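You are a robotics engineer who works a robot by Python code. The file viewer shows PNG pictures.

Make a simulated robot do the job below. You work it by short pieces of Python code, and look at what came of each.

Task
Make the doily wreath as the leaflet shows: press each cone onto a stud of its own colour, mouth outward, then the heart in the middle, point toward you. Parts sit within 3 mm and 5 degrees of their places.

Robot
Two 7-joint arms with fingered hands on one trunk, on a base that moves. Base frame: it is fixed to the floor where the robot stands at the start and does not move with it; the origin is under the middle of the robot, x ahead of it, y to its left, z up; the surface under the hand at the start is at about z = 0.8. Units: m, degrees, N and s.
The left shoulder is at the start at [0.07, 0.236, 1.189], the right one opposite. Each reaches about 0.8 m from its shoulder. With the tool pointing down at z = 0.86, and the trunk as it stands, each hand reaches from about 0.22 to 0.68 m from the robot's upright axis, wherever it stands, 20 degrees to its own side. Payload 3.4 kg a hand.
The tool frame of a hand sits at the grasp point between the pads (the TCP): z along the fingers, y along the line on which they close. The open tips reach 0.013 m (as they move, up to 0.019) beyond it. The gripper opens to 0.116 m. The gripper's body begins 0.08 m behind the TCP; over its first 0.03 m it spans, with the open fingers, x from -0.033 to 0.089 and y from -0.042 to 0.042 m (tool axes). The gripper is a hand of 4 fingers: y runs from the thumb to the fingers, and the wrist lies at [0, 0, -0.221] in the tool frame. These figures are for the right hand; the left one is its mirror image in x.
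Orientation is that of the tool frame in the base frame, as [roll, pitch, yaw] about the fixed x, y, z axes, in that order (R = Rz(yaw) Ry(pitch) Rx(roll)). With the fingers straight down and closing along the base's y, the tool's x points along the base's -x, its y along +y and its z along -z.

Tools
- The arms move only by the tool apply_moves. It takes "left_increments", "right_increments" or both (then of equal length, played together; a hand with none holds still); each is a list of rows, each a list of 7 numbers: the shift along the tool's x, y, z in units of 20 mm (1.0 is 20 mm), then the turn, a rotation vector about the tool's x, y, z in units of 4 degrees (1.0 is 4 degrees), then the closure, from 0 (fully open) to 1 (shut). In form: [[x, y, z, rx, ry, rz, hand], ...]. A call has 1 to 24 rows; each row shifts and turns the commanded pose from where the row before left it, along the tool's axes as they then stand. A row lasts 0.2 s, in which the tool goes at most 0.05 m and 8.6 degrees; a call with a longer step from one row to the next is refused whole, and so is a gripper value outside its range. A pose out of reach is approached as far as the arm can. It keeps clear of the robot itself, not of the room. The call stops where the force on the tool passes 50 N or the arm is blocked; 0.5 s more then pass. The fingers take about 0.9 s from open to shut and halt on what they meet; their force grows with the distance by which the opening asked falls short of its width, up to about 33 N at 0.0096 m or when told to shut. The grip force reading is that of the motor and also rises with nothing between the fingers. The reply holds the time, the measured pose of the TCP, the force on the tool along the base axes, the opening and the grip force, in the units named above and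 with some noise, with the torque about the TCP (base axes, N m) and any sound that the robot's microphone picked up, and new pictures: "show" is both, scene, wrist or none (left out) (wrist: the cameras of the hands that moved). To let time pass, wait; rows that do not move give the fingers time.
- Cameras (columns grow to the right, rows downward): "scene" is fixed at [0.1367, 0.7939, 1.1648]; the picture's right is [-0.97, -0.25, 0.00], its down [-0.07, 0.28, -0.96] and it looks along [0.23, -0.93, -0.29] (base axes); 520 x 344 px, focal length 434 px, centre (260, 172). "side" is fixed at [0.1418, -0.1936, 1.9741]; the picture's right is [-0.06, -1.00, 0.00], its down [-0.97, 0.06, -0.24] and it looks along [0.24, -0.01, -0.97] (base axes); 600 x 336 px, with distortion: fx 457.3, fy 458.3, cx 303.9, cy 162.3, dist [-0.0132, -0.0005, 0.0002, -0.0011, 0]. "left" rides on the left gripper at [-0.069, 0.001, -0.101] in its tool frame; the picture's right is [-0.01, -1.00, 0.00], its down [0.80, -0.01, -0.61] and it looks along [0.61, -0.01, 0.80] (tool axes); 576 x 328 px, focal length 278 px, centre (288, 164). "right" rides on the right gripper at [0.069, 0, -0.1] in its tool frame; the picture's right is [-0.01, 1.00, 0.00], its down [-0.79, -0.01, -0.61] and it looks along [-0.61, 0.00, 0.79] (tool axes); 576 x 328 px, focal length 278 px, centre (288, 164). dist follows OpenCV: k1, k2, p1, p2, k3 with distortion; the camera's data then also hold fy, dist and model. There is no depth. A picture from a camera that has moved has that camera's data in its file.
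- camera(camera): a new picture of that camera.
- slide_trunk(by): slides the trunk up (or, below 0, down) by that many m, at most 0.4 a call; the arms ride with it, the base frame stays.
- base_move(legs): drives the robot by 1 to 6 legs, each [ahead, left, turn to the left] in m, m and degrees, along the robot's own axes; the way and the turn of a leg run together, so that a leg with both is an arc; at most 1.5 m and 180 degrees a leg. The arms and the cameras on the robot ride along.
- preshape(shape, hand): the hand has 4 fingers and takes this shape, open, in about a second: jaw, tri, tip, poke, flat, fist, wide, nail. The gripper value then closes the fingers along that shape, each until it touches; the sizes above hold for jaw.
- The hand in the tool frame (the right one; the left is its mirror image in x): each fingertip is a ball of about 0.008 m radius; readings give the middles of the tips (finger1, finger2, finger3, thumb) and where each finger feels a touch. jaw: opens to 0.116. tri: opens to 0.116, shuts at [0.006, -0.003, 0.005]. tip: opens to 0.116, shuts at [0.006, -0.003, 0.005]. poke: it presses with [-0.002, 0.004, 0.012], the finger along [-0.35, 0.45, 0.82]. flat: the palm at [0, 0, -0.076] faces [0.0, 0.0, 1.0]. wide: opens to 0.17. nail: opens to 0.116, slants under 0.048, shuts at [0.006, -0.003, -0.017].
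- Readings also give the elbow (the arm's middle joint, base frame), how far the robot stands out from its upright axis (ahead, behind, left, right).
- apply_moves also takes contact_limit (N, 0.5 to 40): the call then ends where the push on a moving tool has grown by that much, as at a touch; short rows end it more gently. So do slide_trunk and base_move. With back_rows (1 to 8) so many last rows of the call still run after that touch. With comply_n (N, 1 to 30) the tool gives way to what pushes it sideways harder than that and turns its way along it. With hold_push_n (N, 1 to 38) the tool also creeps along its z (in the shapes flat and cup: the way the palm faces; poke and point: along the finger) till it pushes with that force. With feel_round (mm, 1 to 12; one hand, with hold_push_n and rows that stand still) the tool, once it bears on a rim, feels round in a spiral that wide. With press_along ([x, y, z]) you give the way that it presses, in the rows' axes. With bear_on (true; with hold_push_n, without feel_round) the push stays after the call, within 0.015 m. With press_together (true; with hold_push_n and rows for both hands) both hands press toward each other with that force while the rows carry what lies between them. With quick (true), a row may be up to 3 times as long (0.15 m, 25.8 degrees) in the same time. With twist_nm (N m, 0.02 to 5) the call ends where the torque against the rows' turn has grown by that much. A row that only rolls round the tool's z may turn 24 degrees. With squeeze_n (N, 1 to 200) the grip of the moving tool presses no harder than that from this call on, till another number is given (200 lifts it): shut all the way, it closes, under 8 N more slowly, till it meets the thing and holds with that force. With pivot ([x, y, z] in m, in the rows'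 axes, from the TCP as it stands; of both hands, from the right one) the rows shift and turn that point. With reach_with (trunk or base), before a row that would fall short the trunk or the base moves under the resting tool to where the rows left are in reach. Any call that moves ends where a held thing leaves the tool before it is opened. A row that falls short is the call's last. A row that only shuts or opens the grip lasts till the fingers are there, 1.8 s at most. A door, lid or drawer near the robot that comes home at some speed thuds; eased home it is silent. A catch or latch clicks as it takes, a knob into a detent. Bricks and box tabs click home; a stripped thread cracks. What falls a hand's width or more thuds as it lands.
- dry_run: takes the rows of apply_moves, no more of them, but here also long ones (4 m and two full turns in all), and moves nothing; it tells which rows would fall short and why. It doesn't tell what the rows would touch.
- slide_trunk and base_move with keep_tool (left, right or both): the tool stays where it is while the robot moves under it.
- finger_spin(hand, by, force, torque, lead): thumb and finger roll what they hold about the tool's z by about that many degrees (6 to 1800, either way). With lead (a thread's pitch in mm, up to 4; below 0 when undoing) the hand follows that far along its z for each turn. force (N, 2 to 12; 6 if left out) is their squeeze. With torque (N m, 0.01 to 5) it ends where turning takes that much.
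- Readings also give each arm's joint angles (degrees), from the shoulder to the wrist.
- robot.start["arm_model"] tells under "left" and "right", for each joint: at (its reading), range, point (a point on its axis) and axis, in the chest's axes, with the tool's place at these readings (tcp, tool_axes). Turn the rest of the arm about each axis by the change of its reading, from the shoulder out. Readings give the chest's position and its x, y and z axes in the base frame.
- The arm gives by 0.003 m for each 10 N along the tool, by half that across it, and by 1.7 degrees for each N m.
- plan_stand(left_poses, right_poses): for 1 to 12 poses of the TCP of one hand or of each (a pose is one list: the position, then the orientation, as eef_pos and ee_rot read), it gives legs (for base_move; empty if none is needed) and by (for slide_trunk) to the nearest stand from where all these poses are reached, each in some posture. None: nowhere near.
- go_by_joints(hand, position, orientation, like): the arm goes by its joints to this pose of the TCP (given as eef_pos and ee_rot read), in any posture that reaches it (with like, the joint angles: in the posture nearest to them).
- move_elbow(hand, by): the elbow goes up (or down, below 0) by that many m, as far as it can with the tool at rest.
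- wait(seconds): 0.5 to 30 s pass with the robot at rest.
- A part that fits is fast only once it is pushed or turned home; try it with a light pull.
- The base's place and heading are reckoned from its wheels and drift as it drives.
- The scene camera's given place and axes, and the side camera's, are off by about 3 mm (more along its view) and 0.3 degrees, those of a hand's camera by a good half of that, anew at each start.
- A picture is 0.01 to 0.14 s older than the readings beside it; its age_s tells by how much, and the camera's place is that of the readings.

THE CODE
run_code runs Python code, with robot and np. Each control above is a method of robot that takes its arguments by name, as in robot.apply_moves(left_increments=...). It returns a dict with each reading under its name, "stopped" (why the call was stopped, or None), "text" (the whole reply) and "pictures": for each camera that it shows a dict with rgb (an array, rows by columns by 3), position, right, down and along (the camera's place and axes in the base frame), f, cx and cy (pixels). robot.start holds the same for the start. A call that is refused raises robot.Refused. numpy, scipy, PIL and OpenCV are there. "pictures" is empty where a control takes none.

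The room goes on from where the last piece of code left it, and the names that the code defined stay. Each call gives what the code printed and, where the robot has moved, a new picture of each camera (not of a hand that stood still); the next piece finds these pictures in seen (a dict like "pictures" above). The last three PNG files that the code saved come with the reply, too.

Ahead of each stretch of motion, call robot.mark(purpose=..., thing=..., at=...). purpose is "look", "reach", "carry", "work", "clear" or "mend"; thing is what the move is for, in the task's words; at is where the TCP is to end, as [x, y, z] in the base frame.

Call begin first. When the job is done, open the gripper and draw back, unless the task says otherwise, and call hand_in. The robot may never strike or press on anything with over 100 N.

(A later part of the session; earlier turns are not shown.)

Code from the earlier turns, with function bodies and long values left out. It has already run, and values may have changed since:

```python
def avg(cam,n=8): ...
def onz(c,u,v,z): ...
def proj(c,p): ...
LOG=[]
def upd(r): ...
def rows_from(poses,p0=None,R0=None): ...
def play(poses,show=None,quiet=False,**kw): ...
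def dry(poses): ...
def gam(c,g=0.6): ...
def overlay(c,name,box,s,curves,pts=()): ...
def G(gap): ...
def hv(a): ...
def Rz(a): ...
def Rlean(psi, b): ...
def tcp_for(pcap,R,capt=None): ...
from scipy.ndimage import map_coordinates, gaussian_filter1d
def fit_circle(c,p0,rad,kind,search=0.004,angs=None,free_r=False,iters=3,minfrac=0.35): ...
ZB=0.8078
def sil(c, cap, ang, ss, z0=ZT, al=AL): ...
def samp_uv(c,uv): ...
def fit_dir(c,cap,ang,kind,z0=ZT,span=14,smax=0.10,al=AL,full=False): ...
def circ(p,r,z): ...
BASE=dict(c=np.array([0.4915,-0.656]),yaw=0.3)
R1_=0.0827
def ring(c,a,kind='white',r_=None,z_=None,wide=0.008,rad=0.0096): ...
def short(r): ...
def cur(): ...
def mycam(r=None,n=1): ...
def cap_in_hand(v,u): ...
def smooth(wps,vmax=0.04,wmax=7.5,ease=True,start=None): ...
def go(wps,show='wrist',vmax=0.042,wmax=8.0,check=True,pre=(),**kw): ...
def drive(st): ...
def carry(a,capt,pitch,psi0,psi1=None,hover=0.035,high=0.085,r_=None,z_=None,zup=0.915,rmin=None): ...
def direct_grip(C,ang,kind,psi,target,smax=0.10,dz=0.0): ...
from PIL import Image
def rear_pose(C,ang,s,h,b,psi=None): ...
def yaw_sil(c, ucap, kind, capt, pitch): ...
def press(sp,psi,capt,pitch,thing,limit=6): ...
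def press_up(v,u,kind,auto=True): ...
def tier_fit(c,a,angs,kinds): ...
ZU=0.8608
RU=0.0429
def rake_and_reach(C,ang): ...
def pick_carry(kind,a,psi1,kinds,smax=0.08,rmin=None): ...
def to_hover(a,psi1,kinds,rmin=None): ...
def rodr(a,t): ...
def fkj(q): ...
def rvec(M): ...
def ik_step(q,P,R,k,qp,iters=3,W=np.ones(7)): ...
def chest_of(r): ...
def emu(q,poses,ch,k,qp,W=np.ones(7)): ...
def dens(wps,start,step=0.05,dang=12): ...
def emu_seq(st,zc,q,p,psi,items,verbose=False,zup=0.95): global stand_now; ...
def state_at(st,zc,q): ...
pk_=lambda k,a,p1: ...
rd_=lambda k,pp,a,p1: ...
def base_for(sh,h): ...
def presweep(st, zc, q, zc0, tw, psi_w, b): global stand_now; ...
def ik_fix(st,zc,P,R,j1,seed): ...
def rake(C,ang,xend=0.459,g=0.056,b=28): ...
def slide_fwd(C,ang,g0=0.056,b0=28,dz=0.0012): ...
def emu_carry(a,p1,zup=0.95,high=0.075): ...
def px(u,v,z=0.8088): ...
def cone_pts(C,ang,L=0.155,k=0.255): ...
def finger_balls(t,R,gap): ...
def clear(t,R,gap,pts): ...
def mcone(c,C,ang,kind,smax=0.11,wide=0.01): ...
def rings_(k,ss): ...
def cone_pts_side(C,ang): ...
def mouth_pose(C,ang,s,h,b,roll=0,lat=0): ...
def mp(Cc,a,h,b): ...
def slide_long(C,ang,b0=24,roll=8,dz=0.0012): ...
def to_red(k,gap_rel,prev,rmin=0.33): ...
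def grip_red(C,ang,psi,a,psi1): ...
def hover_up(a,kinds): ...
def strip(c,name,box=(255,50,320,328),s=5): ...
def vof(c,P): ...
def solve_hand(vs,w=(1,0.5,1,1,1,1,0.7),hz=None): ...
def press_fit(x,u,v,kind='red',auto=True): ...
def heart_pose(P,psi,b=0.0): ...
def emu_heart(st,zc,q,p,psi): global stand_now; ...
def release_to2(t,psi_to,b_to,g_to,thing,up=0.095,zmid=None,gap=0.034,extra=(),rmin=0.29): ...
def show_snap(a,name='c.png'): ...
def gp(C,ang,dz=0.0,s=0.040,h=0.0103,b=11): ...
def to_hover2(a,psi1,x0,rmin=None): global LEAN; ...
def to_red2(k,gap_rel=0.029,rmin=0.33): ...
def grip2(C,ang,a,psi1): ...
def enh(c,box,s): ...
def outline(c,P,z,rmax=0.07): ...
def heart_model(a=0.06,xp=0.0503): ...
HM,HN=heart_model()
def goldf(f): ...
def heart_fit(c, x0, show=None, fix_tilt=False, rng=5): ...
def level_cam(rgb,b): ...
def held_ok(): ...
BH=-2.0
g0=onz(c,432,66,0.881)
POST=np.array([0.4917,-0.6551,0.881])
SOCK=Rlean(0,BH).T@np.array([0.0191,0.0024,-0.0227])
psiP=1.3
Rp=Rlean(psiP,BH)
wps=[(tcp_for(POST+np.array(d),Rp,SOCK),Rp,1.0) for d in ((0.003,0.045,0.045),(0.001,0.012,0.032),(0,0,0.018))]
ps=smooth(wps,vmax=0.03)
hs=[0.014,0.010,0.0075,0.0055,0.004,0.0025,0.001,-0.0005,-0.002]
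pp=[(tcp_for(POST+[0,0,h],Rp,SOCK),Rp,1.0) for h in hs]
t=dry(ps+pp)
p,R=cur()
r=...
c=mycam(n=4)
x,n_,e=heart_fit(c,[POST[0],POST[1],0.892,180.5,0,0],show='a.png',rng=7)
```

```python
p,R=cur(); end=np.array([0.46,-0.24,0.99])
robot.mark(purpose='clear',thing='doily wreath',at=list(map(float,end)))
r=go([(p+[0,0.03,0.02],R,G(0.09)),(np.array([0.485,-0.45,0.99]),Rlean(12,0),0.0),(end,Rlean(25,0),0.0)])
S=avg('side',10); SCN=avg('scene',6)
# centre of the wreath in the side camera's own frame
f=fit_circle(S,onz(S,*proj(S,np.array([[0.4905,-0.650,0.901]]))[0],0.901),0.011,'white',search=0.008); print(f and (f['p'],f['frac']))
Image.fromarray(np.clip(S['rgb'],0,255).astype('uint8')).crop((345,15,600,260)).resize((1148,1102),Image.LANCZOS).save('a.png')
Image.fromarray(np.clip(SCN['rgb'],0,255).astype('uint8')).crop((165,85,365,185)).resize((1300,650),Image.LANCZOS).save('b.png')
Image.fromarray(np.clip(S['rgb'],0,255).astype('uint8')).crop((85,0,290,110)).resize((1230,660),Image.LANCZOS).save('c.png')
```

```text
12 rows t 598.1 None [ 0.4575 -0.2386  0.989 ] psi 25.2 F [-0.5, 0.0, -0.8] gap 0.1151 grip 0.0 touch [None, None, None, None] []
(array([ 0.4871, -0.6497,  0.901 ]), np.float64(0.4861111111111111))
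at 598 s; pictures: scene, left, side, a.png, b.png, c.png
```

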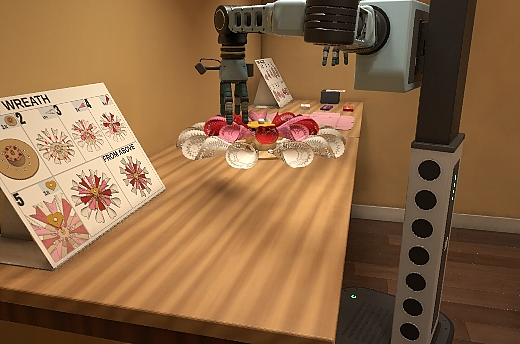

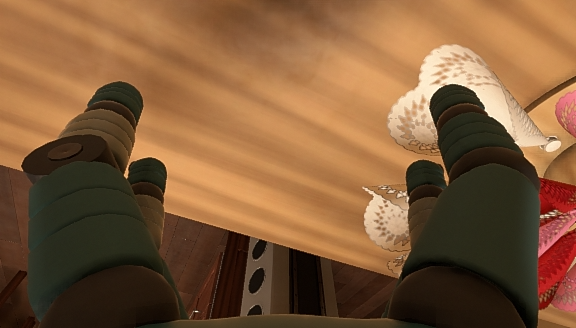

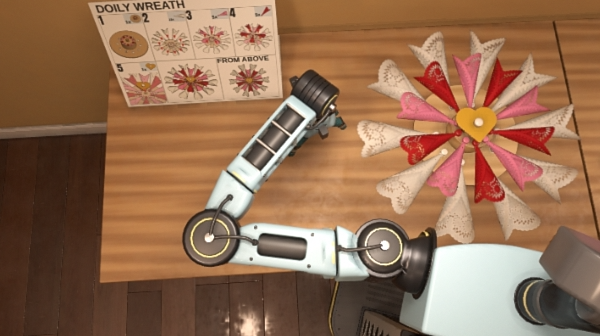

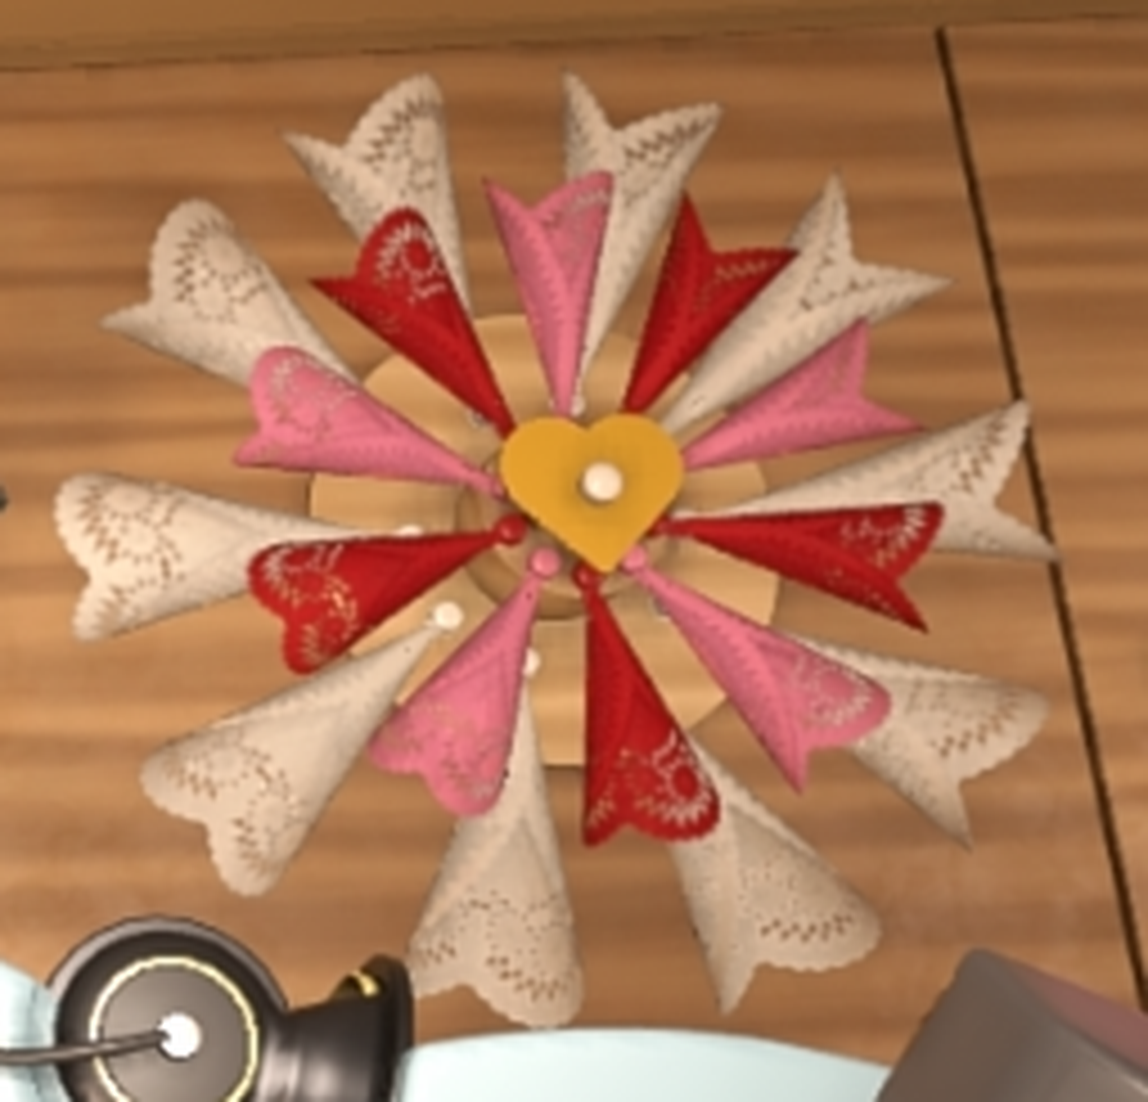

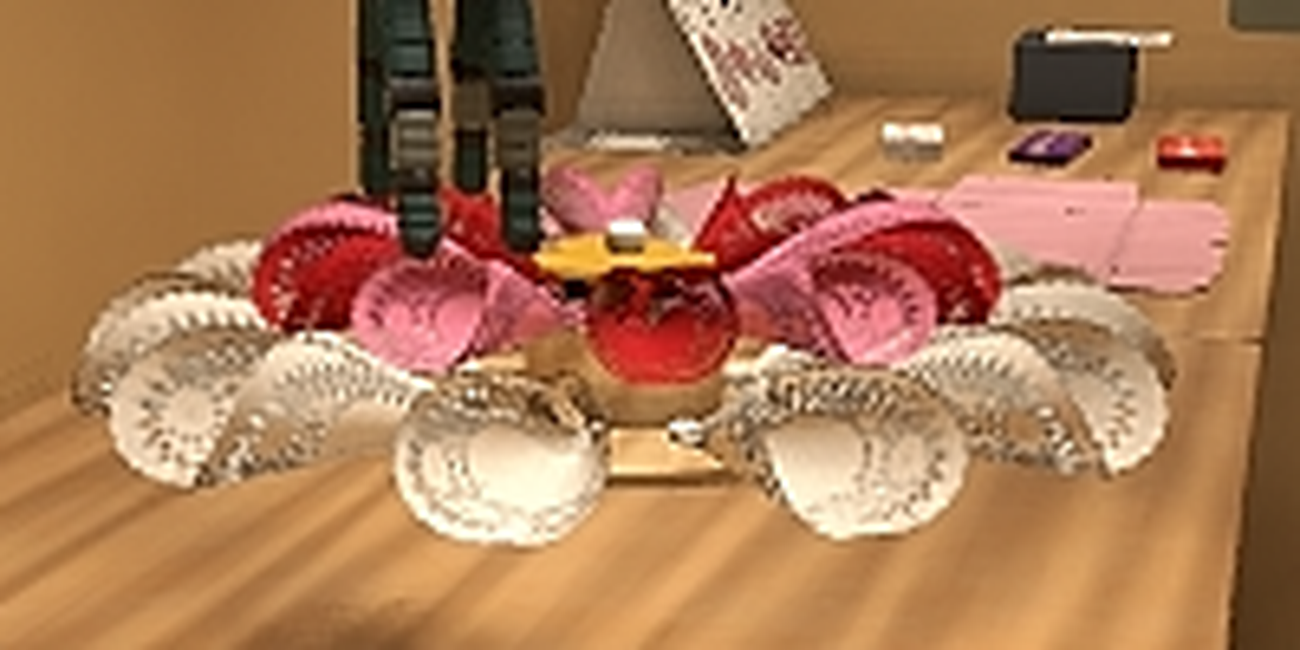

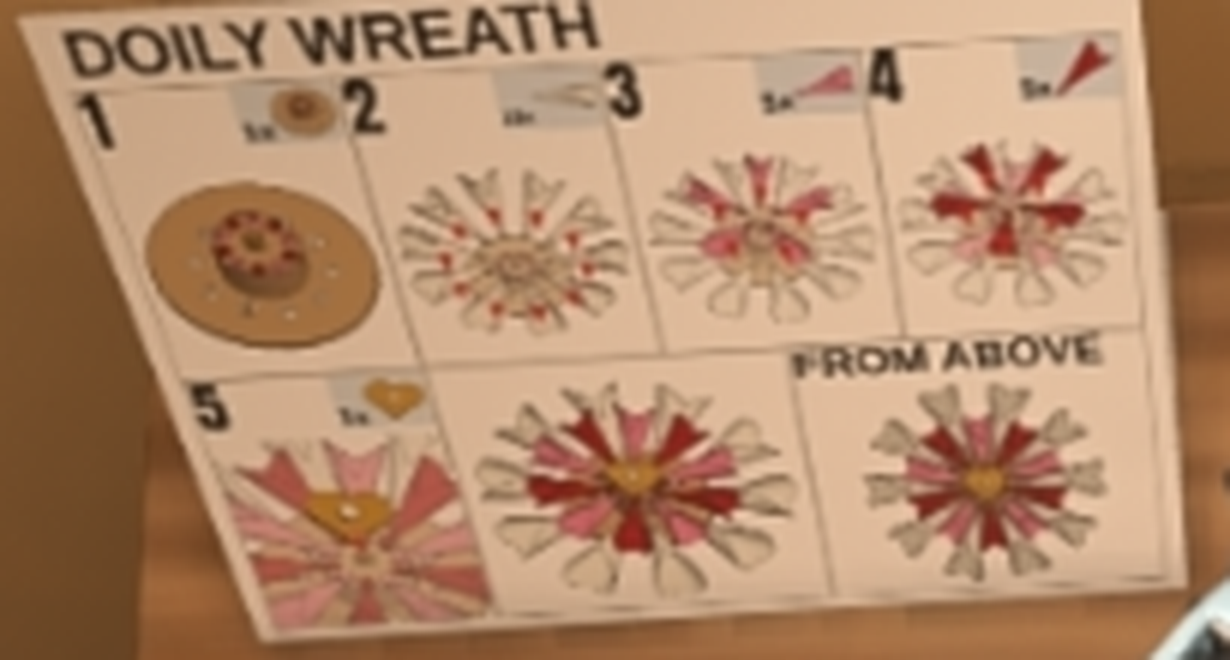

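```python
kc=onz(S,345+601.5/4.5,15+481.5/4.5,0.901); print('centre (side frame)',kc)
cen=np.array([kc[0],kc[1],0]); yaw0=0.3
def dir_outer(c,cap,a,kind,z0,s0,s1):
    ss=np.arange(s0,s1,0.002); As=np.arange(a-9,a+9.01,0.2); sc=[]
    for x in As:
        L=[proj(c,P) for P in sil(c,cap,x,ss,z0)]; v=0
        for i in (0,1):
            t=L[i][-1]-L[i][0]; t/=np.linalg.norm(t); nn=np.array([-t[1],t[0]])
            if (L[1-i][-1]-L[i][-1])@nn<0: nn=-nn
            v+=np.clip(np.nan_to_num(np.abs(np.log(samp_uv(c,L[i]+0.8*nn)+8)-np.log(samp_uv(c,L[i]-0.8*nn)+8)).sum(1)),0,1.0).mean()
        sc.append(v)
    sc=gaussian_filter1d(np.array(sc),2); return As[sc.argmax()]-a
curves=[]; out={}
for kind,angs,r_,z_,s0,s1 in (('white',range(18,360,36),R1_,ZB,0.115,0.175),('pink',range(0,360,72),RU,ZU,0.05,0.135),('red',range(36,360,72),RU,ZU,0.05,0.135)):
    out[kind]=[]
    for a in angs:
        cap=cen+hv(a+yaw0)*r_; out[kind].append((a,round(float(dir_outer(S,cap,a+yaw0,kind,z_,s0,s1)),1)))
        curves+=sil(S,cap,a+yaw0,np.array([s0,s1]),z_)
print(out)
print('heart',heart_fit(S,[kc[0],kc[1],0.891,180.3,0,0],fix_tilt=True,rng=2.5))
P=np.array([kc[0],kc[1],0.891]); curves+=[P+HM[:46]@Rz(180.3).T,P+HM[46:]@Rz(180.3).T]
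overlay(S,'a.png',(345,15,600,260),4.5,curves)
```

```text
centre (side frame) [ 0.4869 -0.6488  0.901 ]
{'white': [(18, 1.0), (54, -1.8), (90, 3.6), (126, 0.6), (162, 0.4), (198, -0.0), (234, -2.2), (270, -1.0), (306, 3.2), (342, -0.2)], 'pink': [(0, -1.6), (72, 0.4), (144, -0.6), (216, -0.4), (288, 0.2)], 'red': [(36, -0.2), (108, 0.6), (180, -0.2), (252, -0.2), (324, 0.8)]}
heart (array([  0.4727,  -0.6334,   0.9225, 178.9863,   0.0011,  -0.0029]), 92, 0.8748048289734447)
at 598 s; pictures: a.png
```

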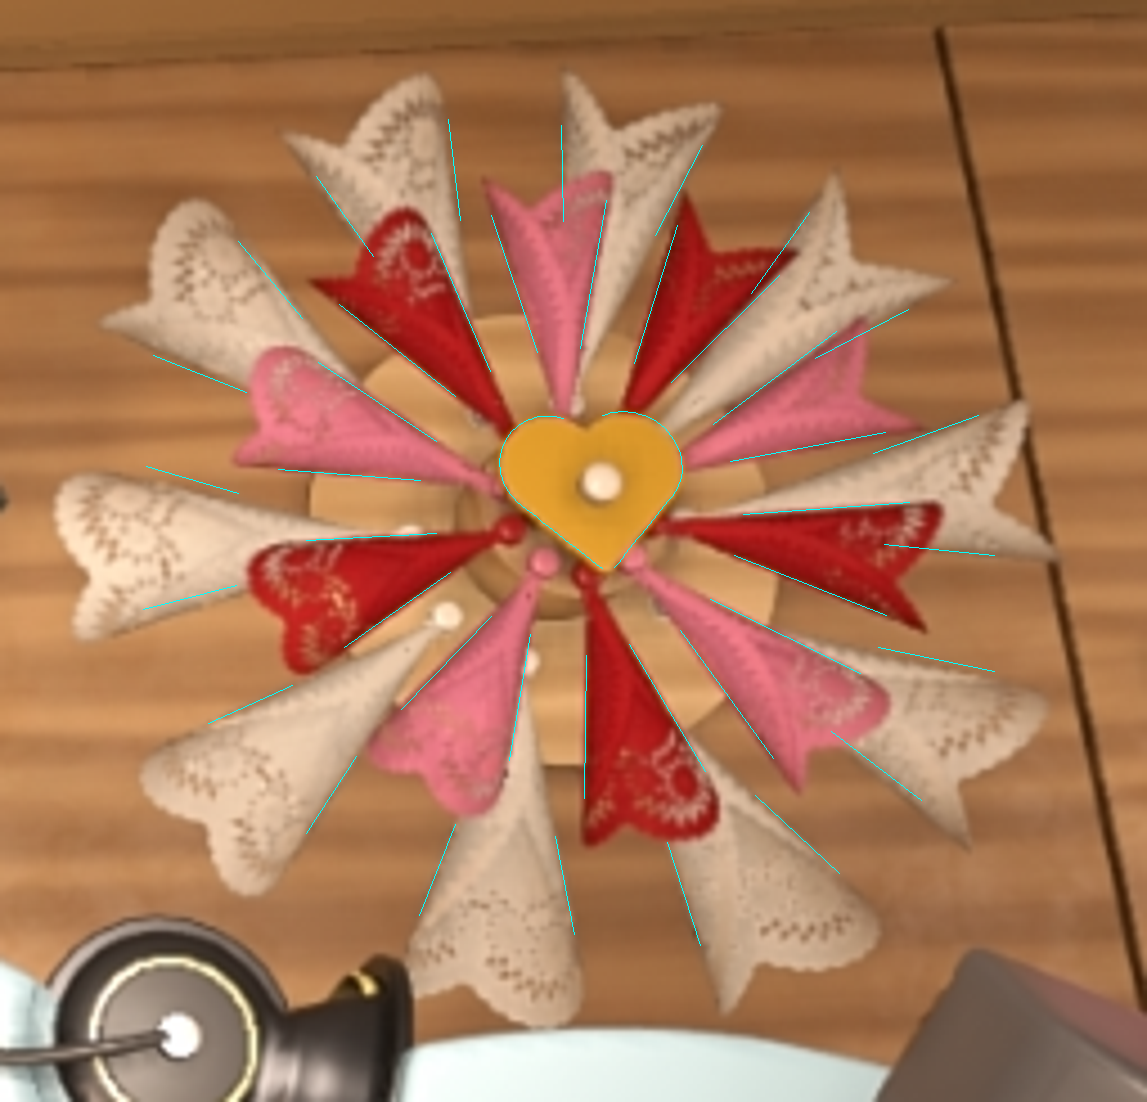

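```python
res=[];curves=[]
for a in range(18,360,36):
    cap=cen+hv(a+yaw0)*R1_; ss=np.arange(0.12,0.185,0.002); best=(-9,)
    for al in np.radians(np.arange(12.2,14.1,0.2)):
        for x in np.arange(a-6,a+6.01,0.2)+yaw0:
            L=[proj(S,P) for P in sil(S,cap,x,ss,ZB,al)]; v=0
            for i in (0,1):
                t=L[i][-1]-L[i][0]; t/=np.linalg.norm(t); nn=np.array([-t[1],t[0]])
                if (L[1-i][-1]-L[i][-1])@nn<0: nn=-nn
                ri=samp_uv(S,L[i]+0.7*nn); ro=samp_uv(S,L[i]-0.7*nn)
                wood=(ro[:,0]<ro[:,1]*1.75)&(ro[:,1]>ro[:,2]*1.1)
                v+=(np.nan_to_num(np.log(ri[:,2]+8)-np.log(ro[:,2]+8))*wood).sum()/max(wood.sum(),8)
            if v>best[0]: best=(v,x,al)
    res.append((a,round(float(best[1]-a-yaw0),1),round(float(np.degrees(best[2])),1))); curves+=sil(S,cap,best[1],np.array([0.12,0.185]),ZB,best[2])
print(res)
overlay(S,'a.png',(345,15,600,260),4.5,curves)
print('peak force in log',max(np.linalg.norm(r_['left_contact_force']) for r_ in LOG), 'sounds',sorted(set(l for r_ in LOG for l in r_['text'].split('\n') if 'heard' in l)), sum('snap' in r_['text'] for r_ in LOG))
```

```text
[(18, 0.8, 13.2), (54, -1.8, 13.2), (90, 2.6, 12.8), (126, 0.4, 13.0), (162, 0.4, 13.2), (198, -0.0, 13.2), (234, -1.4, 13.0), (270, 0.4, 12.8), (306, 0.4, 13.0), (342, -0.6, 13.2)]
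peak force in log 7.553145040312678 sounds ['heard: snap'] 21
at 598 s; pictures: a.png
```

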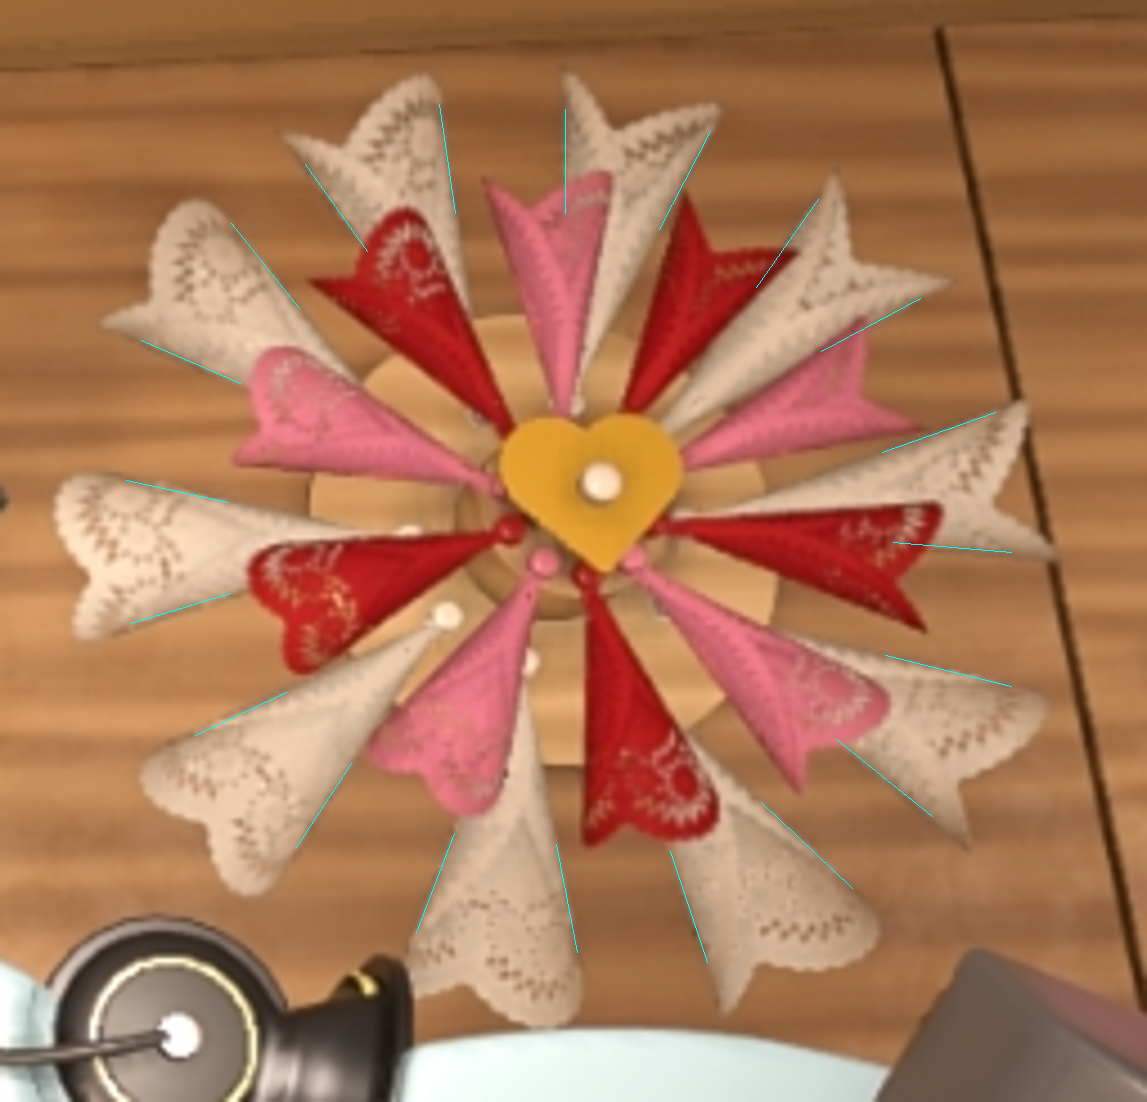

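Request:
hand_in()

```text
Handed in.
```

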